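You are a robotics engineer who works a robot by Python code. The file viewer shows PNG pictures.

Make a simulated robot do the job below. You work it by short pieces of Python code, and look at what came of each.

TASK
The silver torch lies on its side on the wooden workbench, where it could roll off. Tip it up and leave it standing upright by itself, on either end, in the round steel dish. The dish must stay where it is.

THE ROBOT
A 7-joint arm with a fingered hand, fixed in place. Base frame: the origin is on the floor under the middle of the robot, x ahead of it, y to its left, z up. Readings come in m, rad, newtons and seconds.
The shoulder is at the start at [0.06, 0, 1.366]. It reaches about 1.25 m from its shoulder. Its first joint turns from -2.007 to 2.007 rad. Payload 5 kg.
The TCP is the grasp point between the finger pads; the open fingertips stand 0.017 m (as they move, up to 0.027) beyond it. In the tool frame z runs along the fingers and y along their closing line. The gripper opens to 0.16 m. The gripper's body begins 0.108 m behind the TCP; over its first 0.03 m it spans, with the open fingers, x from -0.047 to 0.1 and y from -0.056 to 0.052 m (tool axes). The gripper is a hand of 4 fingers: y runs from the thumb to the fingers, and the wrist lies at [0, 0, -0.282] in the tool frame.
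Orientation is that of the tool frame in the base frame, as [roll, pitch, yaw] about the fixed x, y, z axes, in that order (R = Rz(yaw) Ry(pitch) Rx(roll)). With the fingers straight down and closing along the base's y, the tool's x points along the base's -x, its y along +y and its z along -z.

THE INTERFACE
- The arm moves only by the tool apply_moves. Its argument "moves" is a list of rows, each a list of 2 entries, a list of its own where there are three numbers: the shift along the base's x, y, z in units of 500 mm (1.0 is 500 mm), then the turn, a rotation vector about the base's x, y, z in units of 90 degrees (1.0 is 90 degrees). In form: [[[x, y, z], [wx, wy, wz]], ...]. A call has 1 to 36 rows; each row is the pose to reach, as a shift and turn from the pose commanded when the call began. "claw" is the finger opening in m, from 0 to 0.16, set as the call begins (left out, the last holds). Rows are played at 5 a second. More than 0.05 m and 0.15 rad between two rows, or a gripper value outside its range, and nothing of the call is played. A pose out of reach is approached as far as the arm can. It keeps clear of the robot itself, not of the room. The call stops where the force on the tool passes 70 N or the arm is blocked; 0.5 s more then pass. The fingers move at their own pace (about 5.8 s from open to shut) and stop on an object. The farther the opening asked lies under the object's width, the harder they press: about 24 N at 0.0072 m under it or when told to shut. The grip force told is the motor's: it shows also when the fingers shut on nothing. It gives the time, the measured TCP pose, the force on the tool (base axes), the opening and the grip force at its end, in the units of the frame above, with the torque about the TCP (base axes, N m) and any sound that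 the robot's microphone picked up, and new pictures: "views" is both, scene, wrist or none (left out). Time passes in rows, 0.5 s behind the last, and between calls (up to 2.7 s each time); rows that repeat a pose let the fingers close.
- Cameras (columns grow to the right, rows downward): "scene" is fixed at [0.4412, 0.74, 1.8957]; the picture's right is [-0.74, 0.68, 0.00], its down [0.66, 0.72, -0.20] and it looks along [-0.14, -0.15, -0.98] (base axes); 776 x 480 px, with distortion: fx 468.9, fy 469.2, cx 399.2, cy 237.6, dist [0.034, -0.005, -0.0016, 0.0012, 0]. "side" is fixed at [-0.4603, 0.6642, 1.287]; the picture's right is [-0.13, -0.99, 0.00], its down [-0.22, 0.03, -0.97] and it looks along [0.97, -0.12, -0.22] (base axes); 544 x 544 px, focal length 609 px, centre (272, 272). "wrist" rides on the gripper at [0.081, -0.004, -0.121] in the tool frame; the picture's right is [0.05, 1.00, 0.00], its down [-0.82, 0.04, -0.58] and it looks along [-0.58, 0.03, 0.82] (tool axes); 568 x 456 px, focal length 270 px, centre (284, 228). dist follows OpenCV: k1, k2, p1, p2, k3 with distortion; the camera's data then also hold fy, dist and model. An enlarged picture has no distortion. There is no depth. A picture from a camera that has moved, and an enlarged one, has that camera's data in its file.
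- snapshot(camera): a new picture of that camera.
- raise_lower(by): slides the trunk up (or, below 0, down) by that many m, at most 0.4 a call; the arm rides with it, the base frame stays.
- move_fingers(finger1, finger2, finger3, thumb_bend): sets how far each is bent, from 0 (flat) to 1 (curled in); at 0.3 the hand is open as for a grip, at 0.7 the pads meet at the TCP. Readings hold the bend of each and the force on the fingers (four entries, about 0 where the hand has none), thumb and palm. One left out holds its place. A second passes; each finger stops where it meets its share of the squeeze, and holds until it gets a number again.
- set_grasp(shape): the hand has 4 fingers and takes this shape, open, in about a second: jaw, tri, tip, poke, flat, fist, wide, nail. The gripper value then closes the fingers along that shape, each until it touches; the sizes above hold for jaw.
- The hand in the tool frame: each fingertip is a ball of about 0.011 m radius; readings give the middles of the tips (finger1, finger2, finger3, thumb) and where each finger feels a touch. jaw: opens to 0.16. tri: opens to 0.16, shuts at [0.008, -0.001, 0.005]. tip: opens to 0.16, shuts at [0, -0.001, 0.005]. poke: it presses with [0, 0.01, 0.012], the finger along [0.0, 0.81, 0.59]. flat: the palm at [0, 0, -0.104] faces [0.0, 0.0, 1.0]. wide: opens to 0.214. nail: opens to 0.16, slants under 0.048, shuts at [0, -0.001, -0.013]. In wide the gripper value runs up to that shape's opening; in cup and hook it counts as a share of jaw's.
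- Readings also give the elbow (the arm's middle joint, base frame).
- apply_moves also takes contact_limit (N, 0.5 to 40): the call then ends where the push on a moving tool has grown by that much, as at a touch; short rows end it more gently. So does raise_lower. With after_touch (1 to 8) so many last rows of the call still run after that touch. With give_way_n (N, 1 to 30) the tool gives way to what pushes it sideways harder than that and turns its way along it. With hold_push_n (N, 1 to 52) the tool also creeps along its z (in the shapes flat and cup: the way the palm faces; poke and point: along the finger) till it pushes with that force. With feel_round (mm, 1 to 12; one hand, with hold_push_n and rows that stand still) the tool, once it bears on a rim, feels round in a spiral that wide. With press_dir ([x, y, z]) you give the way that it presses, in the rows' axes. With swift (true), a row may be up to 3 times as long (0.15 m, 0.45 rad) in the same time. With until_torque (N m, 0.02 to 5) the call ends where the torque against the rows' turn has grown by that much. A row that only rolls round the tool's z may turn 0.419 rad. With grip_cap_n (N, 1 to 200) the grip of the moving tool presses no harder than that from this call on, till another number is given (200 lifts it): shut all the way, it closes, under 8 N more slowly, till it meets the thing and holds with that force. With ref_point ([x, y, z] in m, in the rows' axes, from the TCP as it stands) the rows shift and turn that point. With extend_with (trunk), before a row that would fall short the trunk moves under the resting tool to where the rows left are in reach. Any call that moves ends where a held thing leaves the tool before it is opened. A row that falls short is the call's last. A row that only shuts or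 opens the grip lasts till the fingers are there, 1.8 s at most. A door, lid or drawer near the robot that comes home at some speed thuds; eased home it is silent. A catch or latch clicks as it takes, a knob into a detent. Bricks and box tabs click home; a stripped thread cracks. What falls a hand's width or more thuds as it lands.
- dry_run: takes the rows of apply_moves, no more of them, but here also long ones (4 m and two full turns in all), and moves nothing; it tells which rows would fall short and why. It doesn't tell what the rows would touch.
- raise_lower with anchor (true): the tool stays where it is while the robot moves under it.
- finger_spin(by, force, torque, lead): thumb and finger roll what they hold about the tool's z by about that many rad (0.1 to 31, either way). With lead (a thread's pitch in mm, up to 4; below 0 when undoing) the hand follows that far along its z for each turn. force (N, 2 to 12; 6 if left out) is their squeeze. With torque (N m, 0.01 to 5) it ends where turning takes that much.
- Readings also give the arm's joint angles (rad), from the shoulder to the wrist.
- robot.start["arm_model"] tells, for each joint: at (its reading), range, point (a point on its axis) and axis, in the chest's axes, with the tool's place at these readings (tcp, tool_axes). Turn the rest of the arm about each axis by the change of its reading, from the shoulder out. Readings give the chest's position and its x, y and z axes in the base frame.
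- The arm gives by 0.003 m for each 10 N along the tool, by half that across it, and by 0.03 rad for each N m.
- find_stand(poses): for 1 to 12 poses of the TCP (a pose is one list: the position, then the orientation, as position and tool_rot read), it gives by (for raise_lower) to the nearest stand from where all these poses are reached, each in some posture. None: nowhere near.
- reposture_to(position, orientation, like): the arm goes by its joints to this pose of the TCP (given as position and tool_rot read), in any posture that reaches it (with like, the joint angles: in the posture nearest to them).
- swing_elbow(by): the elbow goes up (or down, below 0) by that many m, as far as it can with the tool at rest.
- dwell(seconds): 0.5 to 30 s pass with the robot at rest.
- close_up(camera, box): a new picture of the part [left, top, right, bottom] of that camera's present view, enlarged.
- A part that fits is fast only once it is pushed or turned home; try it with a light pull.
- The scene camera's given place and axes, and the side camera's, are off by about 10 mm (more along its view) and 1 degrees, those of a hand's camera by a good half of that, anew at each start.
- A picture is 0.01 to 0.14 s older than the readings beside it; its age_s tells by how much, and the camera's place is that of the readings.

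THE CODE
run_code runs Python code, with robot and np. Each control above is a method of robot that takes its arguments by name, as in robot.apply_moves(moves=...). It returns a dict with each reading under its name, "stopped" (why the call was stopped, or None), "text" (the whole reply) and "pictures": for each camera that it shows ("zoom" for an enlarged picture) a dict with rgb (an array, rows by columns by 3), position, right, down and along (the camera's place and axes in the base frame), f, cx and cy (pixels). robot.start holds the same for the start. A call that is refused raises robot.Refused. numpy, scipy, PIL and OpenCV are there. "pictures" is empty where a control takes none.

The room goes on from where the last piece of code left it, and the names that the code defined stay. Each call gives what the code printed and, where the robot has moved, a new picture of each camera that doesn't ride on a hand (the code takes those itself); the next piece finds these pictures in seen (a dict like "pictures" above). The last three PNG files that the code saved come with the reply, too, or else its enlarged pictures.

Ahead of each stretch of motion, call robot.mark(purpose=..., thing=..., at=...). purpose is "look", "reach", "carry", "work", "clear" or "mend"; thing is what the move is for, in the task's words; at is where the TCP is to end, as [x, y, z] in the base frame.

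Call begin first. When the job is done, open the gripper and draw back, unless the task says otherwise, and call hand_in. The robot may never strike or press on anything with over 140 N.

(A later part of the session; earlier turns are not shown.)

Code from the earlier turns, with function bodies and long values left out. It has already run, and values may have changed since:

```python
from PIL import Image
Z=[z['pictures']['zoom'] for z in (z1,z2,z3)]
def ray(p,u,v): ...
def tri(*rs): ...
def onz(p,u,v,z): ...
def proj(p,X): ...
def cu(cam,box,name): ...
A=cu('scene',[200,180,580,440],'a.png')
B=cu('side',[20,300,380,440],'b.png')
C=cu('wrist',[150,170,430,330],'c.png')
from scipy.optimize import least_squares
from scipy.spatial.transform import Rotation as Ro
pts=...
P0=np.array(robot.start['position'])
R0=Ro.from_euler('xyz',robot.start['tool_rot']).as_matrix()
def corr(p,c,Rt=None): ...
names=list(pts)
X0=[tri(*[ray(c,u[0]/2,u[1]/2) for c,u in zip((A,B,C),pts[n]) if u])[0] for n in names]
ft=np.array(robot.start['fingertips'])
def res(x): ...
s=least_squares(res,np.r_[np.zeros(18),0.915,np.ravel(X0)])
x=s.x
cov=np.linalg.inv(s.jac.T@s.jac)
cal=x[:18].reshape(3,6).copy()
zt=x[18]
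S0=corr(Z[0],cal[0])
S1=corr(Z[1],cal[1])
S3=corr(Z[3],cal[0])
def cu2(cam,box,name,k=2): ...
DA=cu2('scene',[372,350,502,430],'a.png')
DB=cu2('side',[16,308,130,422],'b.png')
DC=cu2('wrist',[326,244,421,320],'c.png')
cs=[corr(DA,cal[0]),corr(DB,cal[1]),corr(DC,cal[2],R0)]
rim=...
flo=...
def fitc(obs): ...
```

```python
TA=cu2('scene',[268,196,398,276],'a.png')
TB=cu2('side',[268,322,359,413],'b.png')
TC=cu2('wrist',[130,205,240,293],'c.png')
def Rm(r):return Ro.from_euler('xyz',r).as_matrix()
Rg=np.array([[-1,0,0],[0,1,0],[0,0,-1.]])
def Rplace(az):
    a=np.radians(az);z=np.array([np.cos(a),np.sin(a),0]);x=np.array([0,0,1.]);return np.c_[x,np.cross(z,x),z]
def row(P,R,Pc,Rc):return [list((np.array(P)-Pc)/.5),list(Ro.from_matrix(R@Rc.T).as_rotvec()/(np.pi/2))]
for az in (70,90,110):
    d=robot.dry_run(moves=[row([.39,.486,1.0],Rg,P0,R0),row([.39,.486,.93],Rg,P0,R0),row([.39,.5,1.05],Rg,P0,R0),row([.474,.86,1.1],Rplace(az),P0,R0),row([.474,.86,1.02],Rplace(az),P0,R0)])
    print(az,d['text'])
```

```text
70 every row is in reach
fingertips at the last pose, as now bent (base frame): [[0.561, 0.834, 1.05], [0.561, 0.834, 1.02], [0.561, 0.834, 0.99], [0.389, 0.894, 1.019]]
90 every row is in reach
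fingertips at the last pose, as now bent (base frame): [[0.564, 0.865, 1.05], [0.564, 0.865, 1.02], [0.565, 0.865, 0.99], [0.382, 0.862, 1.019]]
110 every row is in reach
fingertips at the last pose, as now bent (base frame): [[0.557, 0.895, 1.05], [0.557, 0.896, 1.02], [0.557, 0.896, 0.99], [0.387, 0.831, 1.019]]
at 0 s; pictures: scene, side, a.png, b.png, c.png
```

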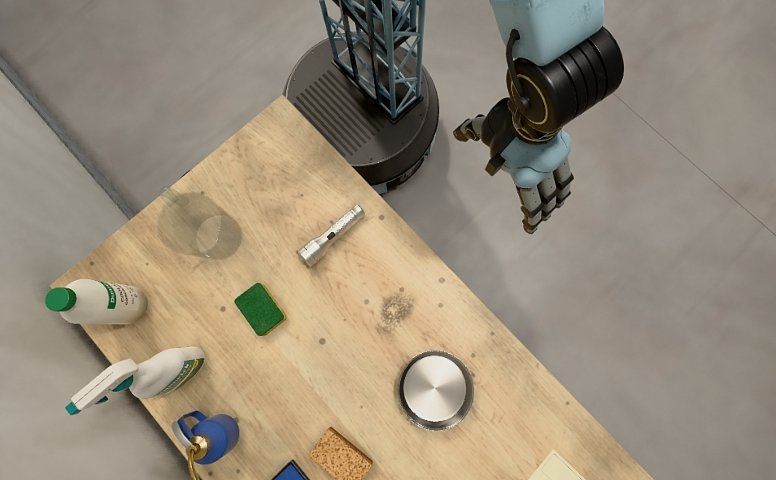

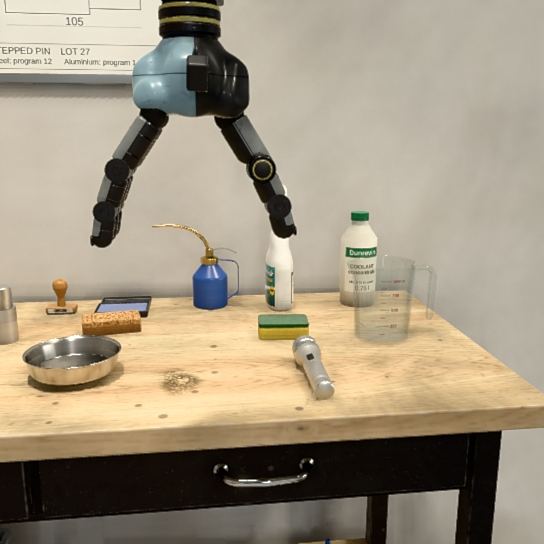

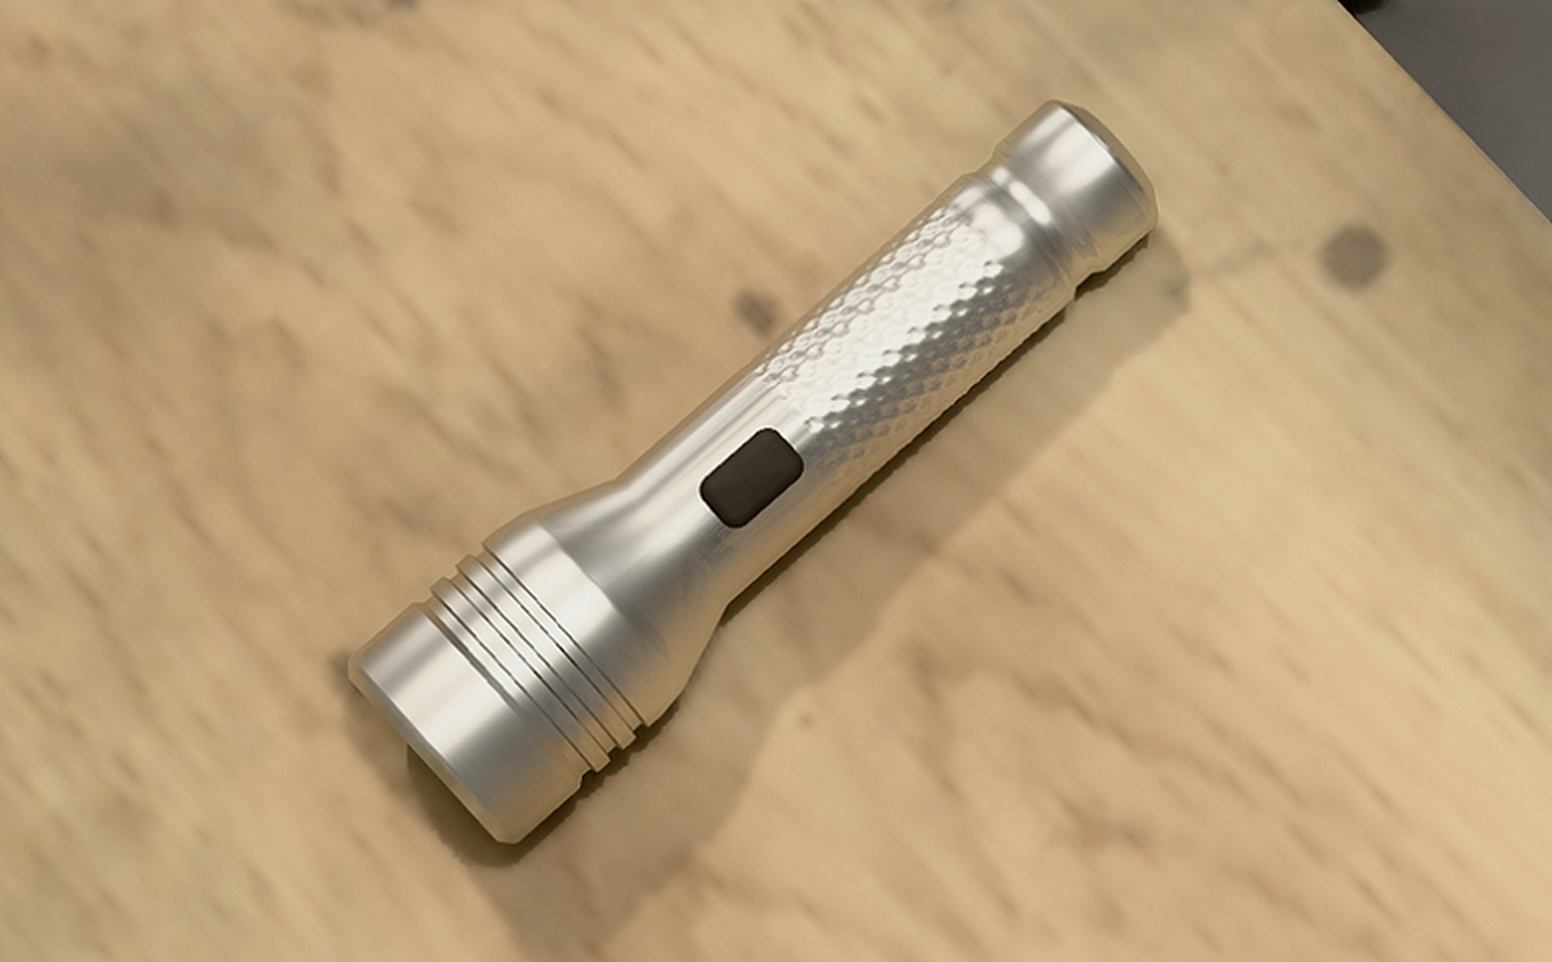

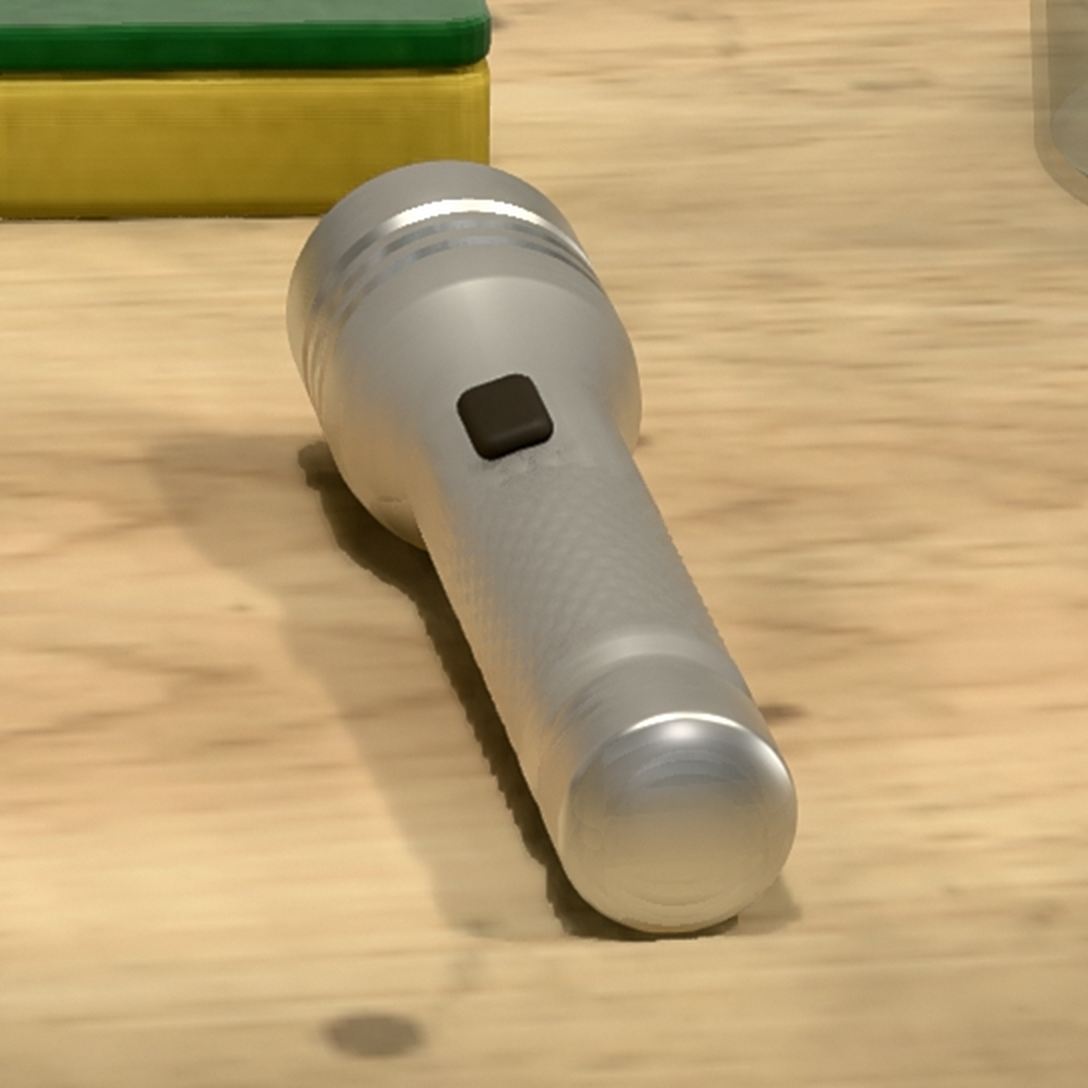

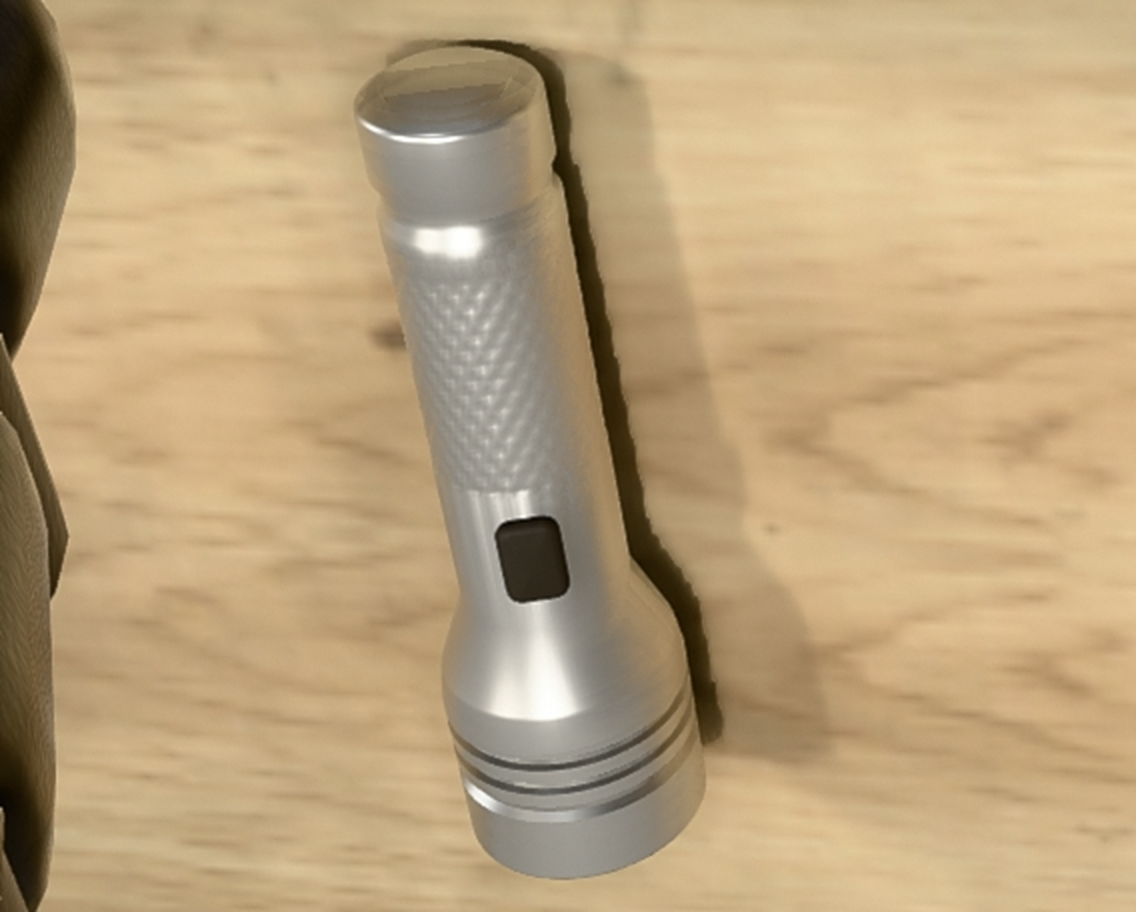

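```python
ct=[corr(TA,cal[0]),corr(TB,cal[1]),corr(TC,cal[2],R0)]
body=[[(625,475),(750,363),(955,182),(735,594),(900,449),(1068,302)],[(440,573),(520,773),(650,490),(720,635)],[(405,345),(455,570),(570,230),(627,545)]]
head=[[(365,646),(495,533),(540,825),(670,703)],[(310,400),(600,280)],[(445,720),(692,690)]]
tailc=[[],[(797,815),(680,932),(562,835),(680,714)],[(355,103),(430,138),(545,88),(470,47)]]
headc=[[(351,662),(520,841)],[(440,160),(287,310),(340,200),(540,192)],[(560,879),(490,850),(680,830)]]
def rt(x):
    a=x[:3];b=x[3:6];n=(b-a)/np.linalg.norm(b-a);out=[]
    for obs,r in((body,x[6]),(head,x[7])):
        for c,us in zip(ct,obs):
            for u in us:
                o,d=ray(c,u[0]/2,u[1]/2);m=np.cross(d,n);out.append(abs((o-a)@m)/np.linalg.norm(m)-r)
    e1=np.cross(n,[0,0,1]);e1/=np.linalg.norm(e1);e2=np.cross(n,e1);th=np.linspace(0,2*np.pi,2000)
    for obs,r,cc in((tailc,x[8],a),(headc,x[7],b)):
        cir=cc+r*(np.outer(np.cos(th),e1)+np.outer(np.sin(th),e2))
        for c,us in zip(ct,obs):
            for u in us:
                o,d=ray(c,u[0]/2,u[1]/2);out.append(np.linalg.norm(np.cross(cir-o,d),axis=1).min())
    return np.array(out)*1000
s=least_squares(rt,[.337,.486,.919,.495,.486,.926,.0145,.022,.015],diff_step=1e-5);tor=s.x
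n=(tor[3:6]-tor[:3]);print(tor,np.abs(s.fun).max(),np.linalg.norm(n),np.degrees(np.arctan2(n[2],n[0])),np.degrees(np.arctan2(n[1],n[0])))

Pc=P0.copy();Rc=R0.copy()
def ease(n):
    t=np.arange(1,n+1)/n;return t*t*(3-2*t)
def play(poses,**kw):
    global Pc,Rc,last
    last=robot.apply_moves(moves=[[[float(v) for v in e] for e in row(P,R,Pc,Rc)] for P,R in poses],**kw)
    if last['stopped']: Pc=np.array(last['position']);Rc=Rm(last['tool_rot'])
    else: Pc,Rc=np.array(poses[-1][0]),poses[-1][1]
    print(last['text']);return last
def slerp(Ra,Rb,s):return Ro.from_rotvec(s*Ro.from_matrix(Rb@Ra.T).as_rotvec()).as_matrix()@Ra
Ppre=np.array([.393,.4865,1.0])
robot.mark(purpose='reach',thing='silver torch',at=[.393,.4865,.931])
M=np.array([.393,.4865,1.17])
r=play([((1-s)**2*P0+2*s*(1-s)*M+s*s*Ppre,slerp(R0,Rg,s)) for s in ease(17)],claw=0.06,views='wrist')
W1=r['pictures']['wrist'];Image.fromarray(W1['rgb']).resize((1136,912),Image.LANCZOS).save('w1.png')
```

```text
[0.3381 0.4851 0.9179 0.495  0.4869 0.9273 0.0147 0.0217 0.0147] 0.8311902085830196 0.1572353177521093 3.4250902197788613 0.6703875322721209
time_s: 3.9
position: [0.3936, 0.4844, 1.0004]
tool_rot: [-3.141, 0.002, 3.139]
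ft_force: [-0.2, 0.6, -0.4]
torque: [0.03, 0.0, 0.02]
gripper_width: 0.0602
grasp_force: 0.1
shape: jaw
bend: [0.55, 0.55, 0.55, 0.55]
finger forces: [0.0, 0.0, 0.0, 0.1, 0.1, 0.0]
fingertips: [[0.0298, 0.0389, 0.0064], [0.0004, 0.0395, 0.0059], [-0.0293, 0.0394, 0.0059], [0.001, -0.0431, 0.0039]]
joint angles: [-0.965, 0.77, 0.005, 1.995, -0.012, 0.375, -0.59]
elbow: [0.2738, 0.3111, 1.6912]
joints allow a turn about the tool's z of: [4.538, -3.316]
trunk travel left (down, up): [-0.721, 0.269]
chest position: [-0.0009, 0.0001, 1.3655]
chest axes: [[1.0, 0.0, 0.0], [0.0, 1.0, -0.0002], [0.0, 0.0002, 1.0]]
at 4 s; pictures: scene, side, w1.png
```

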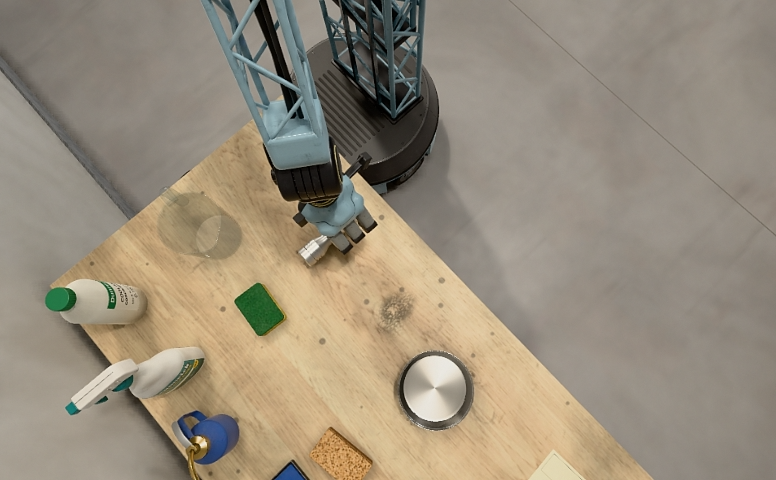

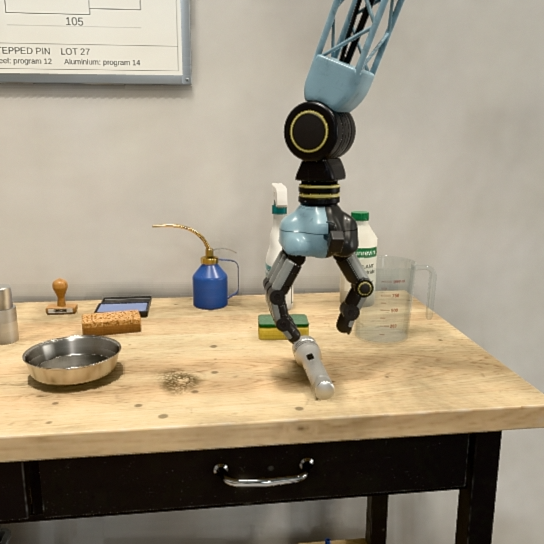

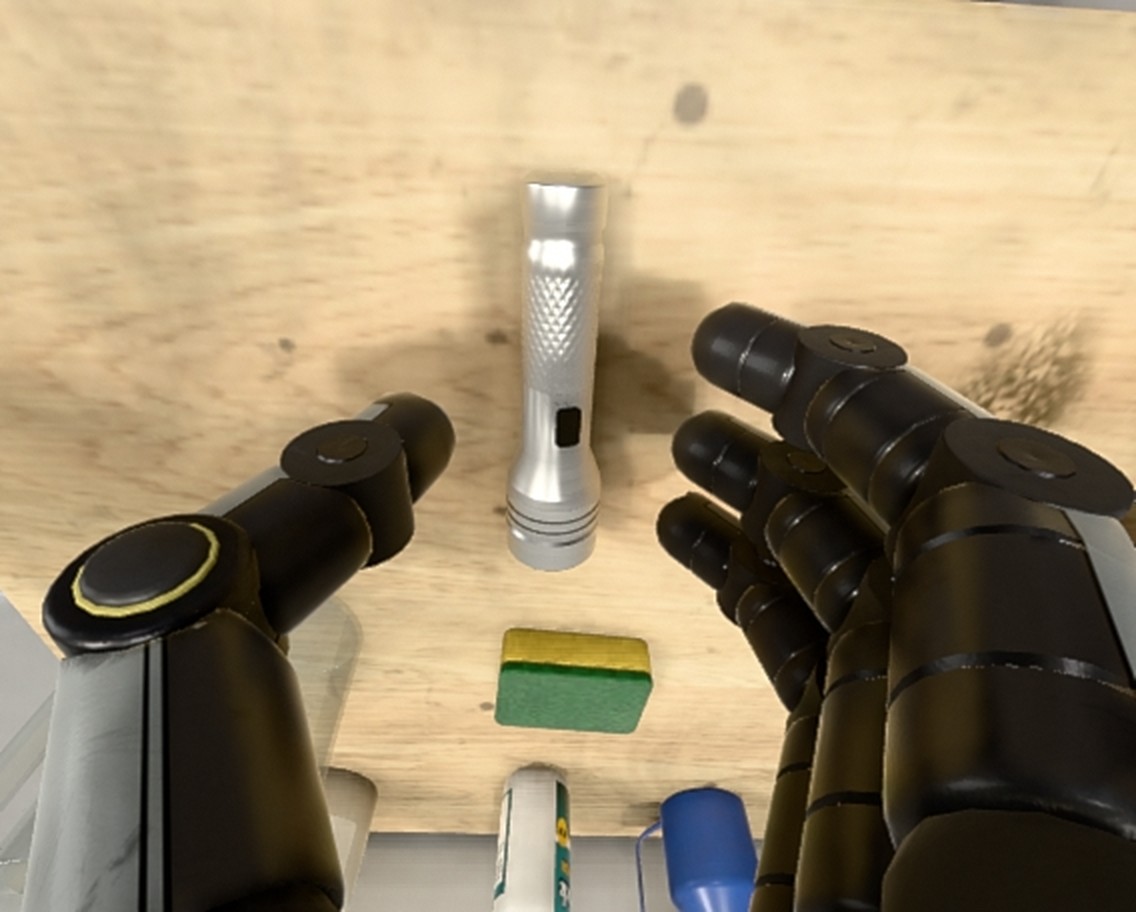

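```python
P1=np.array(r['position']);R1=Rm(r['tool_rot']);ft1=np.array(r['fingertips'])
w1obs={'k1':(691,104),'k4':(998,334),'btn':(568,426)}
tipobs=[(737,347),(708,446),(688,526),(415,436)]
def res2(x):
    out=list(res(x));c=corr(W1,x[12:18],R1)
    for n,u in w1obs.items():
        i=names.index(n);out+=list((proj(c,x[19+3*i:22+3*i])-np.array(u)/2)/0.7)
    for f,u in zip(ft1,tipobs): out+=list((proj(c,P1+R1@f)-np.array(u)/2)/2.5)
    return np.array(out)
s=least_squares(res2,x);x2=s.x;cov=np.linalg.inv(s.jac.T@s.jac)
print(s.cost,x2[:18].reshape(3,6),x2[18],np.sqrt(np.diag(cov))[18:22],s.fun[-14:])
cal=x2[:18].reshape(3,6).copy();zt=x2[18]
ct=[corr(TA,cal[0]),corr(TB,cal[1]),corr(TC,cal[2],R0)]
s=least_squares(rt,tor,diff_step=1e-5);tor=s.x
n=(tor[3:6]-tor[:3]);print(tor,np.abs(s.fun).max(),np.linalg.norm(n),np.degrees(np.arctan2(n[2],n[0])),np.degrees(np.arctan2(n[1],n[0])))
cs=[corr(DA,cal[0]),corr(DB,cal[1]),corr(DC,cal[2],R0)];rimf=fitc(rim);flof=fitc(flo)
SB=cu2('side',[250,285,380,415],'b.png')
print([proj(corr(SB,cal[1]),P1+R1@f)*2 for f in ft1])
```

```text
7.790988497611776 [[ 0.0062 -0.0033  0.0064 -0.0041 -0.0119 -0.0061]
 [-0.0067  0.0008 -0.0027 -0.0051  0.0034 -0.003 ]
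 [ 0.0024 -0.001   0.002   0.0018 -0.0039 -0.001 ]] 0.9002053006845232 [0.0015 0.0012 0.0008 0.0015] [-0.0419 -0.0141  0.0502 -0.0087  0.3359 -0.055  -1.0899  0.1202  0.4021
  0.0606  0.4066 -0.2096 -0.9083 -0.2798]
[0.3404 0.4803 0.9149 0.4991 0.4816 0.9241 0.0148 0.0219 0.0148] 0.8000785717064627 0.15904558368400062 3.318010460733388 0.47057355531508693
[ 0.4788  0.8587  0.9414 -0.0058  0.0044  0.075 ] 1.197924898100597
[ 0.4788  0.8591  0.9116 -0.0085  0.0069  0.0634] 0.8705841721577262
[array([364.6575, 419.3807]), array([335.0201, 363.1434]), array([310.6253, 312.2228]), array([786.1546, 337.4842])]
at 4 s; pictures: b.png
```

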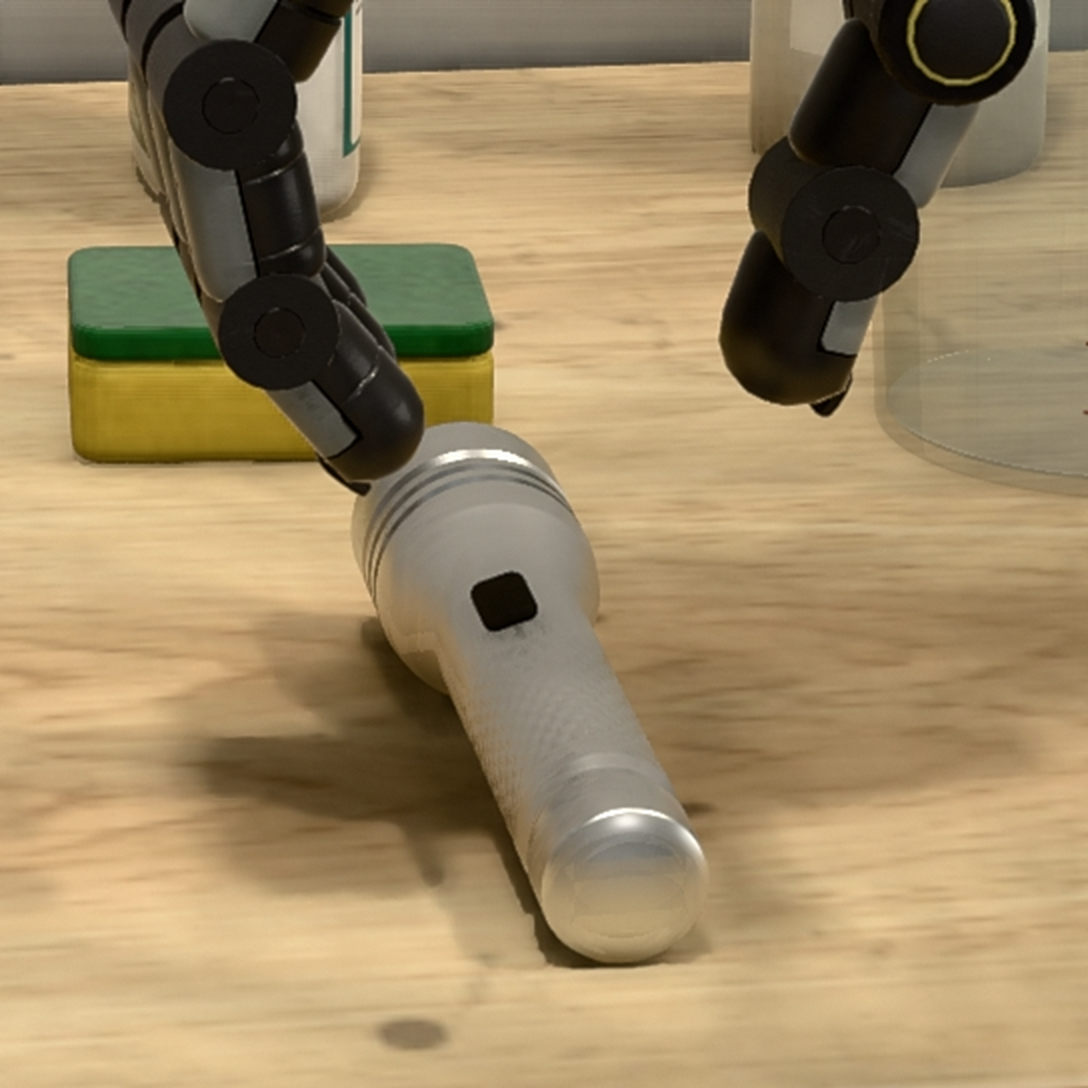

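```python
Pc=P1.copy();Rc=R1.copy()
Rgr=Ro.from_euler('z',0.5,degrees=True).as_matrix()@Ro.from_euler('y',-2.7,degrees=True).as_matrix()@Rg
print(Rgr)
Pg=np.array([.400,.4815,.9230])
robot.mark(purpose='reach',thing='silver torch',at=list(map(float,Pg)))
Pa,Ra=Pc.copy(),Rc.copy()
def f(s):
    h=min(1,s*1.6);return np.r_[Pa[:2]+(Pg-Pa)[:2]*h,Pa[2]+(Pg-Pa)[2]*s],slerp(Ra,Rgr,h)
r=play([f(s) for s in ease(7)],claw=0.052)
if not r['stopped'] and np.linalg.norm(r['ft_force'])<4:
    r=play([(Pg,Rgr)],claw=0.021,views='wrist')
    Image.fromarray(r['pictures']['wrist']['rgb']).resize((1136,912),Image.LANCZOS).save('w1.png')
SB=cu2('side',[250,285,380,415],'b.png')
```

```text
[[-0.9989 -0.0087  0.0471]
 [-0.0087  1.      0.0004]
 [-0.0471  0.     -0.9989]]
time_s: 5.7
position: [0.4013, 0.4825, 0.9215]
tool_rot: [3.141, 0.04, -3.127]
ft_force: [0.3, -0.1, -0.3]
torque: [-0.01, 0.0, 0.03]
gripper_width: 0.0524
grasp_force: 0.1
shape: jaw
bend: [0.57, 0.57, 0.57, 0.57]
finger forces: [0.0, 0.0, 0.0, 0.0, 0.1, 0.0]
fingertips: [[0.0295, 0.0354, 0.0057], [-0.0008, 0.0361, 0.0061], [-0.0292, 0.0357, 0.006], [0.0003, -0.0402, 0.0037]]
joint angles: [-0.995, 0.913, -0.03, 1.965, -0.04, 0.239, -0.569]
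elbow: [0.2903, 0.3535, 1.638]
joints allow a turn about the tool's z of: [4.712, -3.491]
trunk travel left (down, up): [-0.721, 0.269]
chest position: [-0.0007, 0.0003, 1.3655]
chest axes: [[1.0, 0.0, -0.0001], [0.0, 1.0, -0.0004], [0.0001, 0.0004, 1.0]]
time_s: 7.4
position: [0.4012, 0.4823, 0.9214]
tool_rot: [3.139, 0.04, -3.127]
ft_force: [-0.1, 0.3, 0.3]
mean force: [-0.05, 0.1, 0.16]
torque: [-0.01, 0.0, -0.02]
gripper_width: 0.0281
grasp_force: 23.6
shape: jaw
bend: [0.64, 0.64, 0.64, 0.63]
finger forces: [6.5, 6.4, 6.3, 0.1, 19.9, 0.1]
fingertips: [[0.0299, 0.0244, 0.0055], [0.0006, 0.023, 0.0067], [-0.0304, 0.0234, 0.0061], [-0.0002, -0.0239, 0.0028]]
touch: [[0.0297, 0.0162, 0.0043], [0.0001, 0.0142, 0.0035], [-0.0292, 0.0148, 0.0034], [-0.0002, -0.0148, 0.0045]]
joint angles: [-0.995, 0.913, -0.03, 1.965, -0.04, 0.239, -0.569]
elbow: [0.2903, 0.3535, 1.638]
joints allow a turn about the tool's z of: [4.712, -3.491]
trunk travel left (down, up): [-0.721, 0.269]
chest position: [-0.0008, 0.0002, 1.3655]
chest axes: [[1.0, 0.0, -0.0001], [0.0, 1.0, -0.0004], [0.0001, 0.0004, 1.0]]
at 7 s; pictures: scene, side, w1.png, b.png
```

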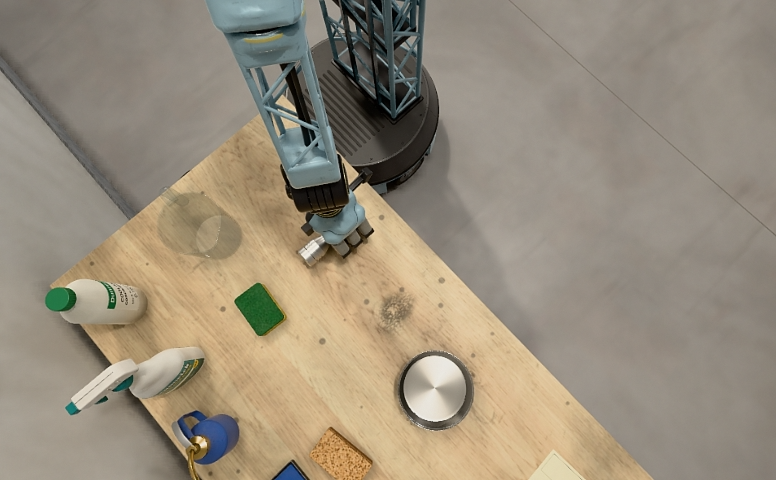

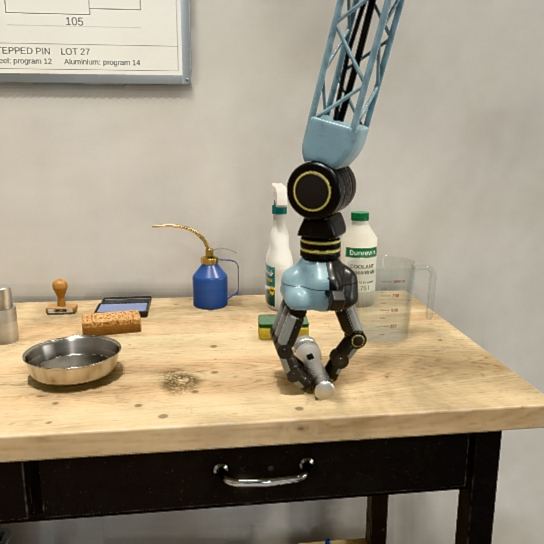

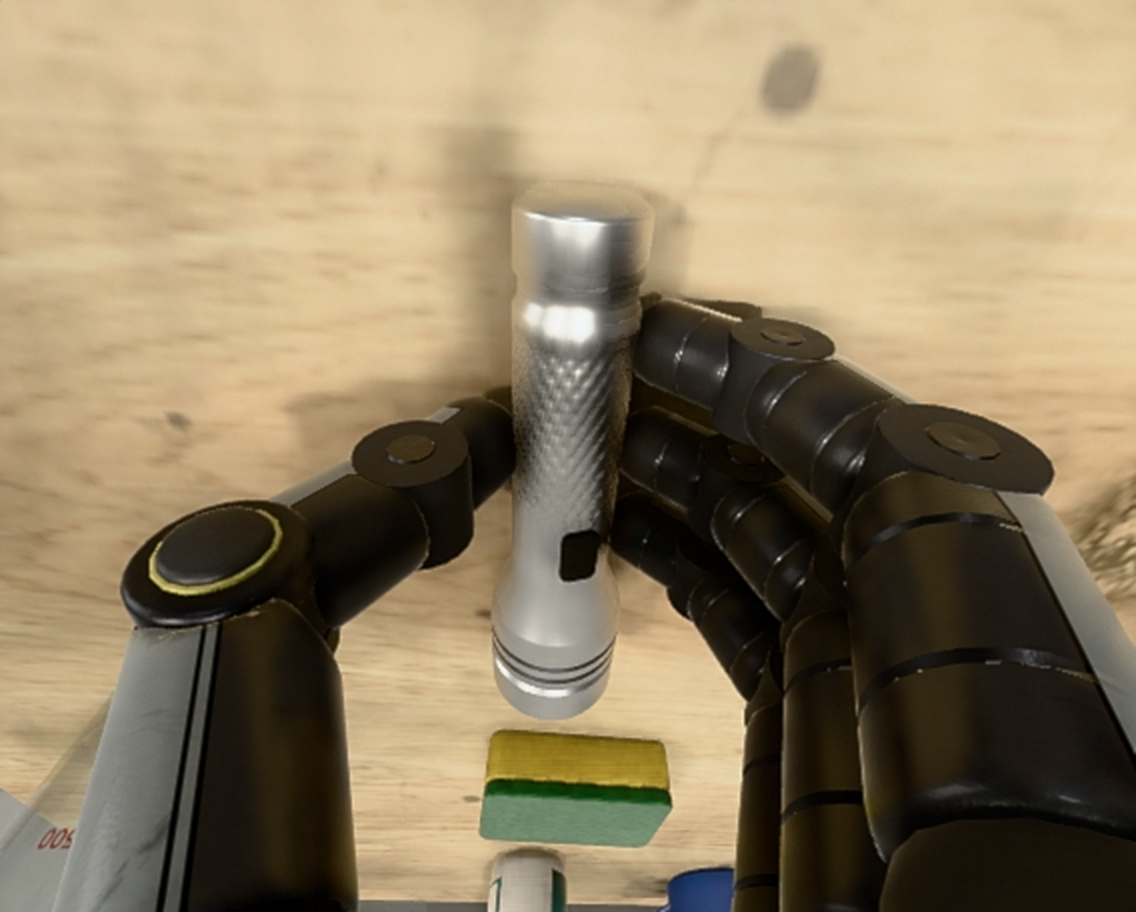

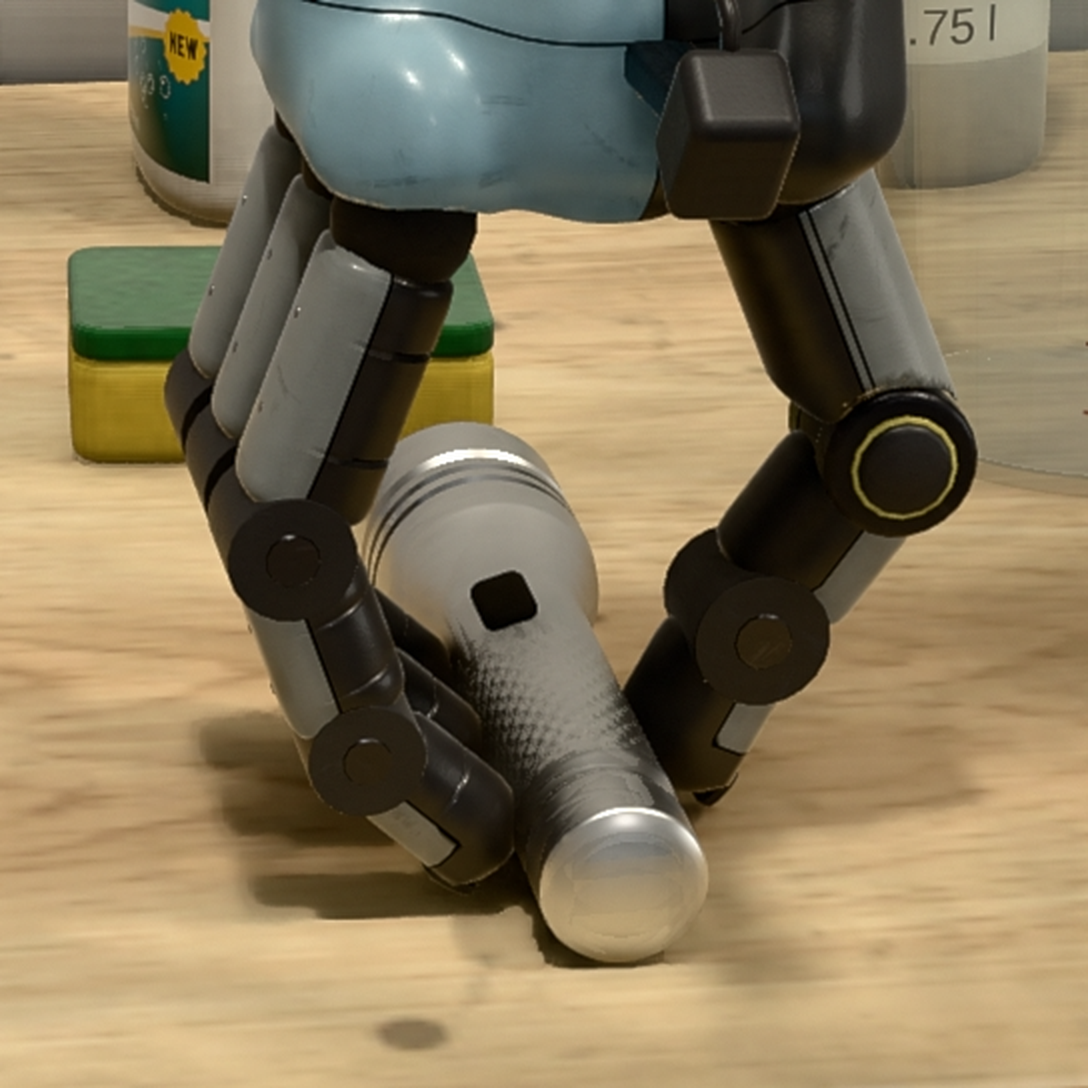

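```python
P2=np.array(r['position']);R2=Rm(r['tool_rot']);W2=r['pictures']['wrist']
tail_t=R2.T@(tor[:3]-P2);head_t=R2.T@(tor[3:6]-P2);ax_t=(tail_t-head_t)/np.linalg.norm(tail_t-head_t)
print(tail_t,head_t,ax_t)
def align(a,b):
    v=np.cross(a,b);return Ro.from_rotvec(v/np.linalg.norm(v)*np.arctan2(np.linalg.norm(v),a@b)).as_matrix()
Rp=Rplace(88);Rp=align(Rp@ax_t,np.array([0,0,1.]))@Rp
Ph=np.array([.479,.859,.962])-Rp@head_t
Pa,Ra=Pc.copy(),Rc.copy()
c1=Pa+[0,0,.2];c2=Ph+[-.01,-.05,.09]
N=26;t=np.arange(1,N+1)/N
v=np.minimum(1,np.minimum(t-.5/N,1-t+.5/N)/.22);S=np.cumsum(v)/v.sum()
def rs(s):
    g=np.linspace(0,1,501);w=np.clip(np.minimum((g-.04)/.15,(1-g)/.1),0,1);return np.interp(s,g,np.cumsum(w)/w.sum())
path=[((1-s)**3*Pa+3*s*(1-s)**2*c1+3*s*s*(1-s)*c2+s**3*Ph,slerp(Ra,Rp,rs(s))) for s in S]
pp,pr=Pa,Ra;ok=True
for P,R in path:
    dp=np.linalg.norm(P-pp);dr=Ro.from_matrix(R@pr.T).magnitude();ok&=dp<.05 and dr<.15
    print(P+R@head_t,P-.282*R[:,2],round(dp,3),round(dr,3));pp,pr=P,R
d=robot.dry_run(moves=[row(P,R,Pc,Rc) for P,R in path]);print(d['text'])
if ok and 'every row is in reach' in d['text']:
    robot.mark(purpose='carry',thing='silver torch',at=[float(Ph[0]),float(Ph[1]),float(Ph[2]-.05)])
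    r=play(path,views='wrist')
    Image.fromarray(r['pictures']['wrist']['rgb']).resize((1136,912),Image.LANCZOS).save('w1.png')
    HB=cu2('side',[0,220,180,400],'b.png');HA=cu2('scene',[350,335,540,452],'a.png')
```

```text
[ 0.0611 -0.0011  0.004 ] [-0.0979 -0.0021  0.0012] [0.9998 0.0063 0.0179]
[0.4979 0.4802 0.929 ] [0.3867 0.4814 1.2073] 0.003 0.0
[0.498  0.4805 0.9366] [0.3868 0.4817 1.2149] 0.008 0.0
[0.4982 0.4817 0.9489] [0.387  0.4828 1.2272] 0.012 0.0
[0.4989 0.4842 0.9649] [0.3889 0.4846 1.2436] 0.017 0.008
[0.5002 0.4885 0.9827] [0.3955 0.4853 1.2635] 0.021 0.033
[0.5022 0.4951 1.0003] [0.4095 0.4834 1.2851] 0.025 0.075
[0.5041 0.5036 1.0137] [0.4296 0.4773 1.3027] 0.025 0.117
[0.5056 0.5152 1.0237] [0.4499 0.4716 1.3149] 0.025 0.127
[0.5067 0.5302 1.0313] [0.4685 0.4679 1.3219] 0.026 0.127
[0.5073 0.5482 1.0365] [0.4852 0.4662 1.3239] 0.026 0.127
[0.5073 0.5688 1.0396] [0.4995 0.4663 1.321 ] 0.027 0.127
[0.5069 0.5916 1.0406] [0.5114 0.4682 1.3137] 0.027 0.127
[0.5059 0.6163 1.0399] [0.5205 0.472  1.3021] 0.027 0.127
[0.5044 0.6424 1.0375] [0.5268 0.4774 1.2866] 0.027 0.127
[0.5024 0.6695 1.0337] [0.5301 0.4844 1.2677] 0.027 0.127
[0.5    0.6971 1.0285] [0.5303 0.4929 1.2456] 0.026 0.127
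[0.4971 0.7248 1.0221] [0.5275 0.5027 1.2208] 0.025 0.127
[0.4938 0.7522 1.0146] [0.5217 0.5136 1.1938] 0.024 0.127
[0.4902 0.7786 1.0062] [0.513  0.5254 1.1649] 0.022 0.127
[0.4862 0.8035 0.9969] [0.5014 0.5378 1.1346] 0.021 0.127
[0.4822 0.8258 0.9873] [0.4878 0.55   1.1044] 0.018 0.122
[0.4794 0.8415 0.9789] [0.4771 0.56   1.0816] 0.014 0.087
[0.4786 0.8509 0.9719] [0.4721 0.5671 1.0678] 0.01 0.041
[0.4786 0.856  0.9665] [0.4706 0.5714 1.06  ] 0.007 0.015
[0.4789 0.8583 0.9632] [0.4705 0.5736 1.056 ] 0.004 0.003
[0.479 0.859 0.962] [0.4706 0.5742 1.0549] 0.001 0.0
every row is in reach
fingertips at the last pose, as now bent (base frame): [[0.504, 0.861, 1.09], [0.503, 0.861, 1.06], [0.504, 0.862, 1.03], [0.456, 0.86, 1.059]]
time_s: 10.7
position: [0.4201, 0.5792, 1.0716]
tool_rot: [2.827, -0.355, 2.854]
ft_force: [-0.3, -0.6, -0.4]
torque: [-0.05, -0.05, 0.01]
gripper_width: 0.021
grasp_force: 0.1
shape: jaw
bend: [0.65, 0.65, 0.65, 0.65]
finger forces: [0.1, 0.1, 0.0, 0.0, 0.0, 0.0]
fingertips: [[0.0303, 0.02, 0.0061], [0.0003, 0.0207, 0.0055], [-0.0306, 0.0211, 0.0055], [-0.0004, -0.0221, 0.0037]]
joint angles: [-0.646, 0.759, 0.241, 1.89, 0.684, 0.466, -1.026]
elbow: [0.3533, 0.232, 1.6989]
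joints allow a turn about the tool's z of: [4.363, -3.491]
trunk travel left (down, up): [-0.721, 0.269]
chest position: [-0.001, 0.0001, 1.3656]
chest axes: [[1.0, 0.0001, 0.0], [-0.0001, 1.0, -0.0003], [0.0, 0.0003, 1.0]]
stopped in row 11: the held thing left the tool; the commanded pose is now the measured one
at 11 s; pictures: scene, side, w1.png, b.png, a.png
```

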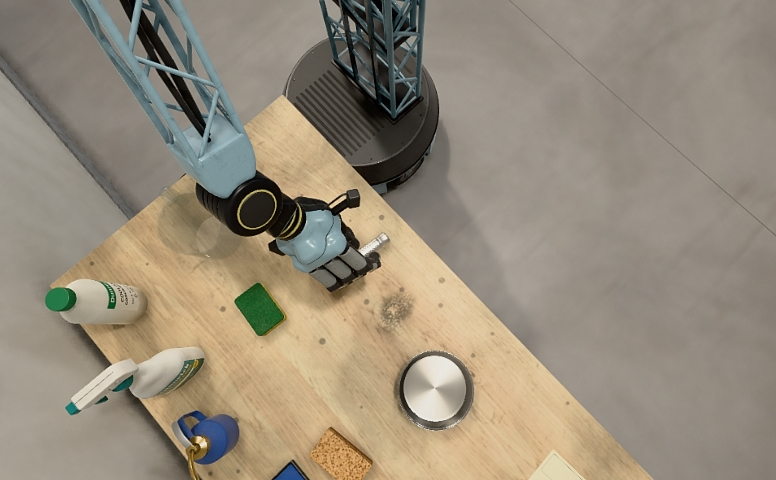

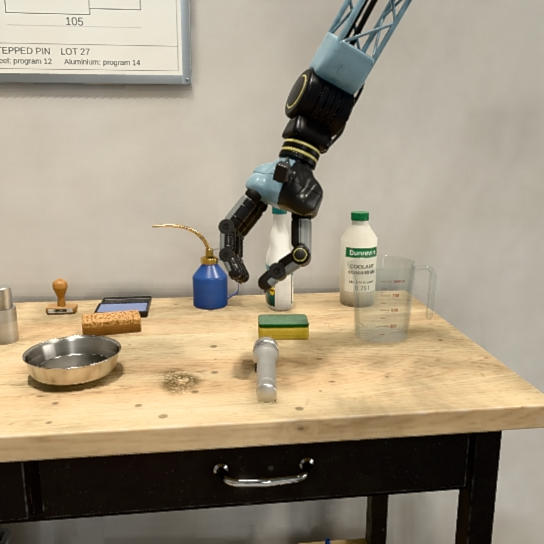

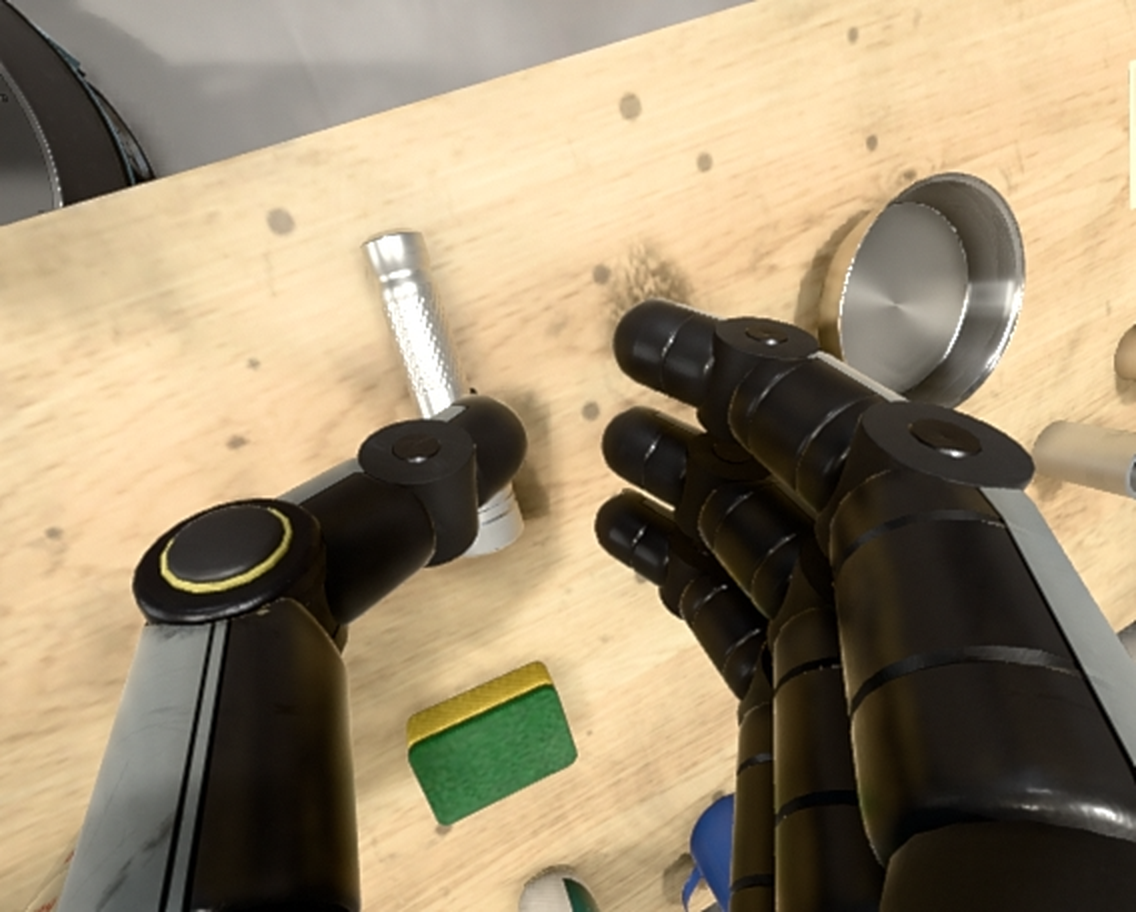

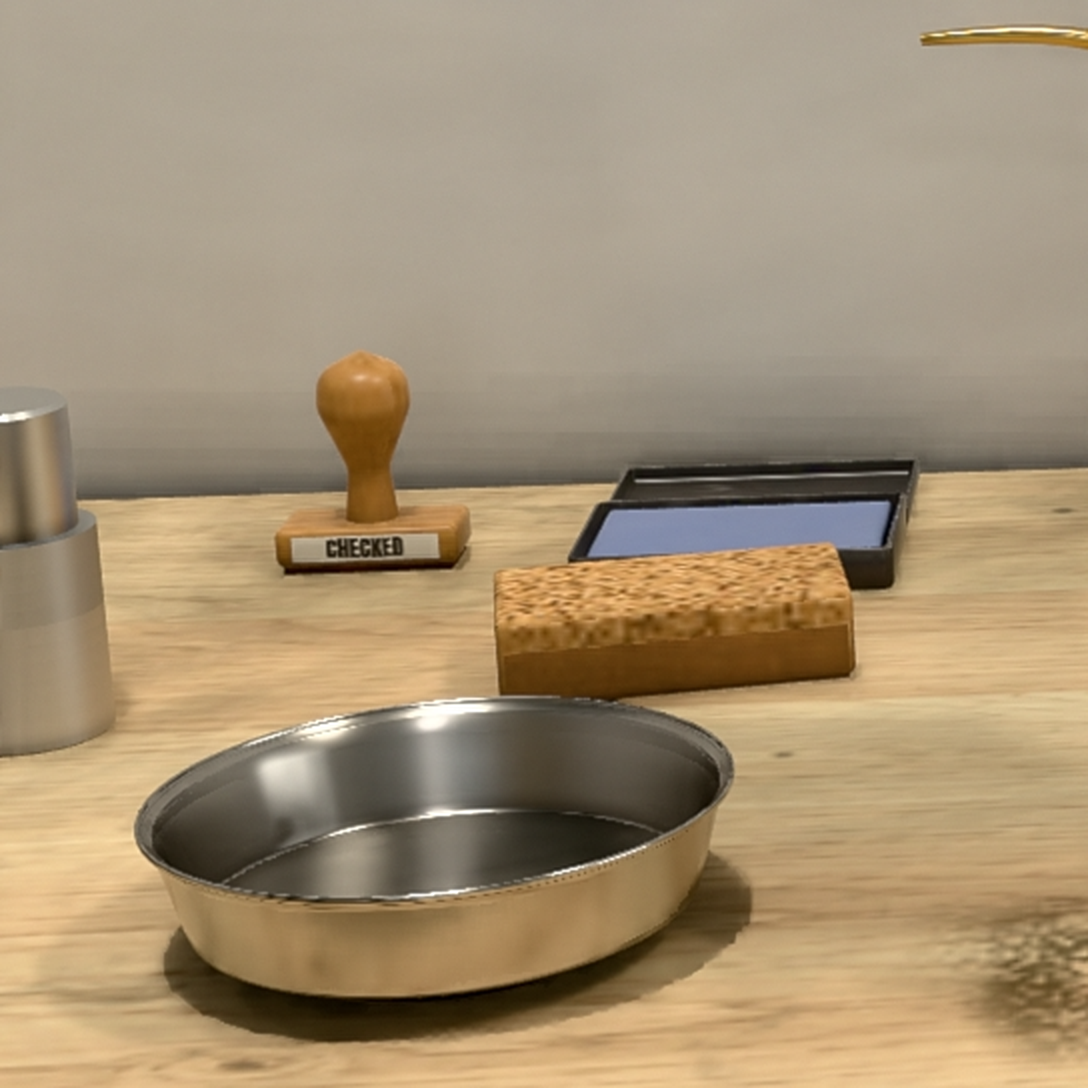

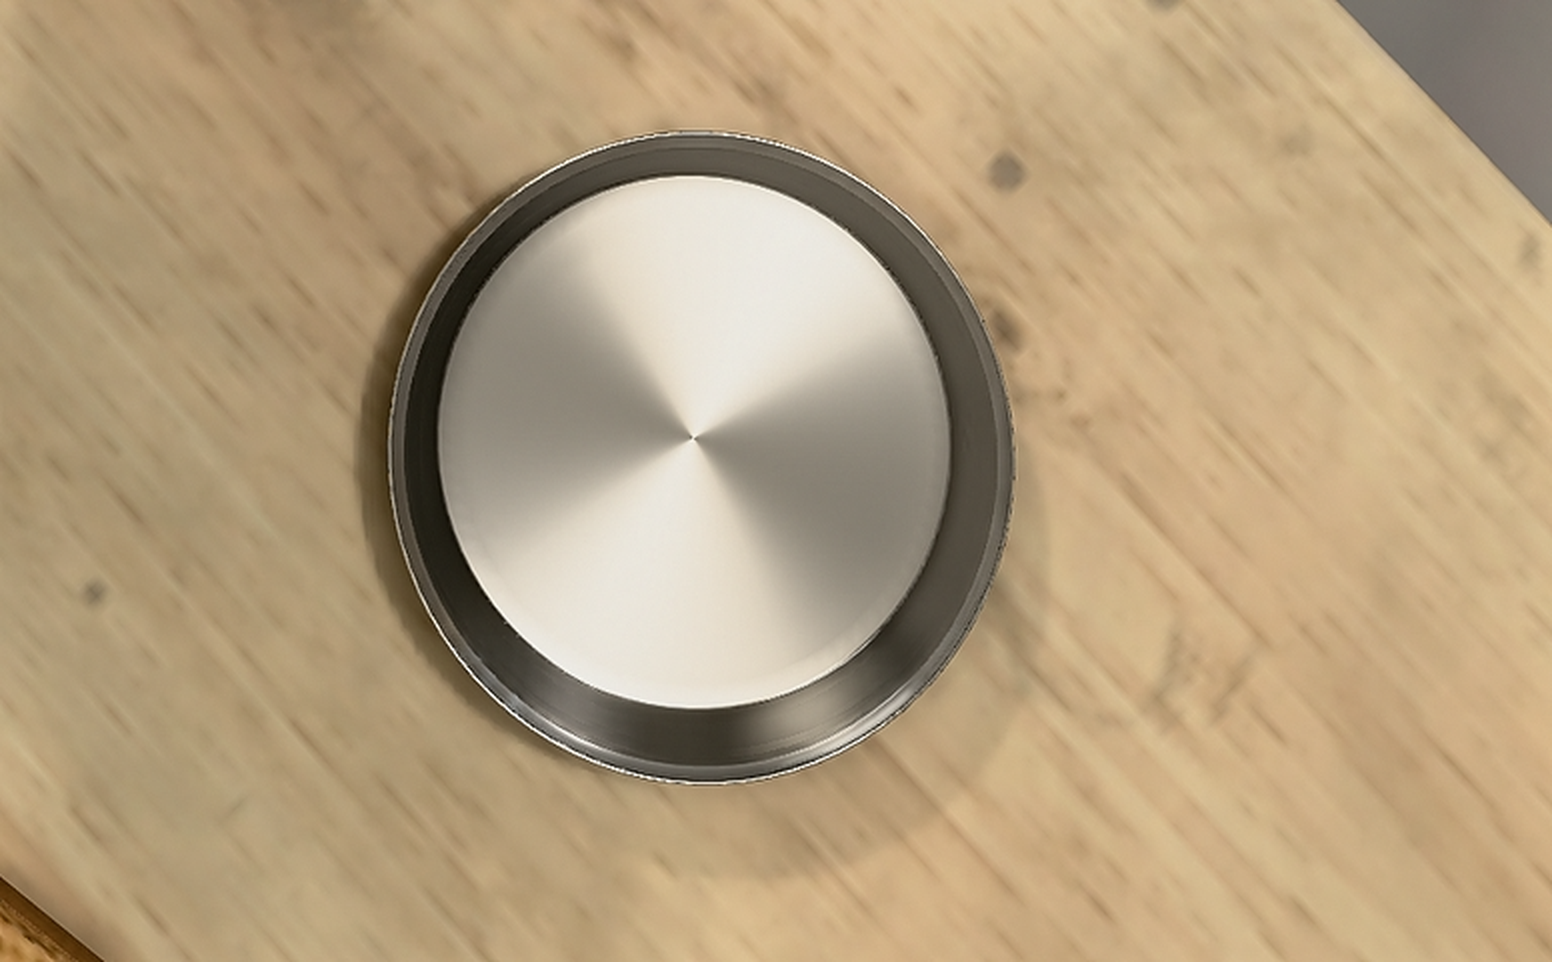

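```python
P3=np.array(r['position']);R3=Rm(r['tool_rot'])
TA=cu2('scene',[290,215,420,295],'a.png')
TB=cu2('side',[220,325,311,416],'b.png')
TC=cu2('wrist',[110,100,340,290],'c.png')
```

```text
at 11 s; pictures: a.png, b.png, c.png
```

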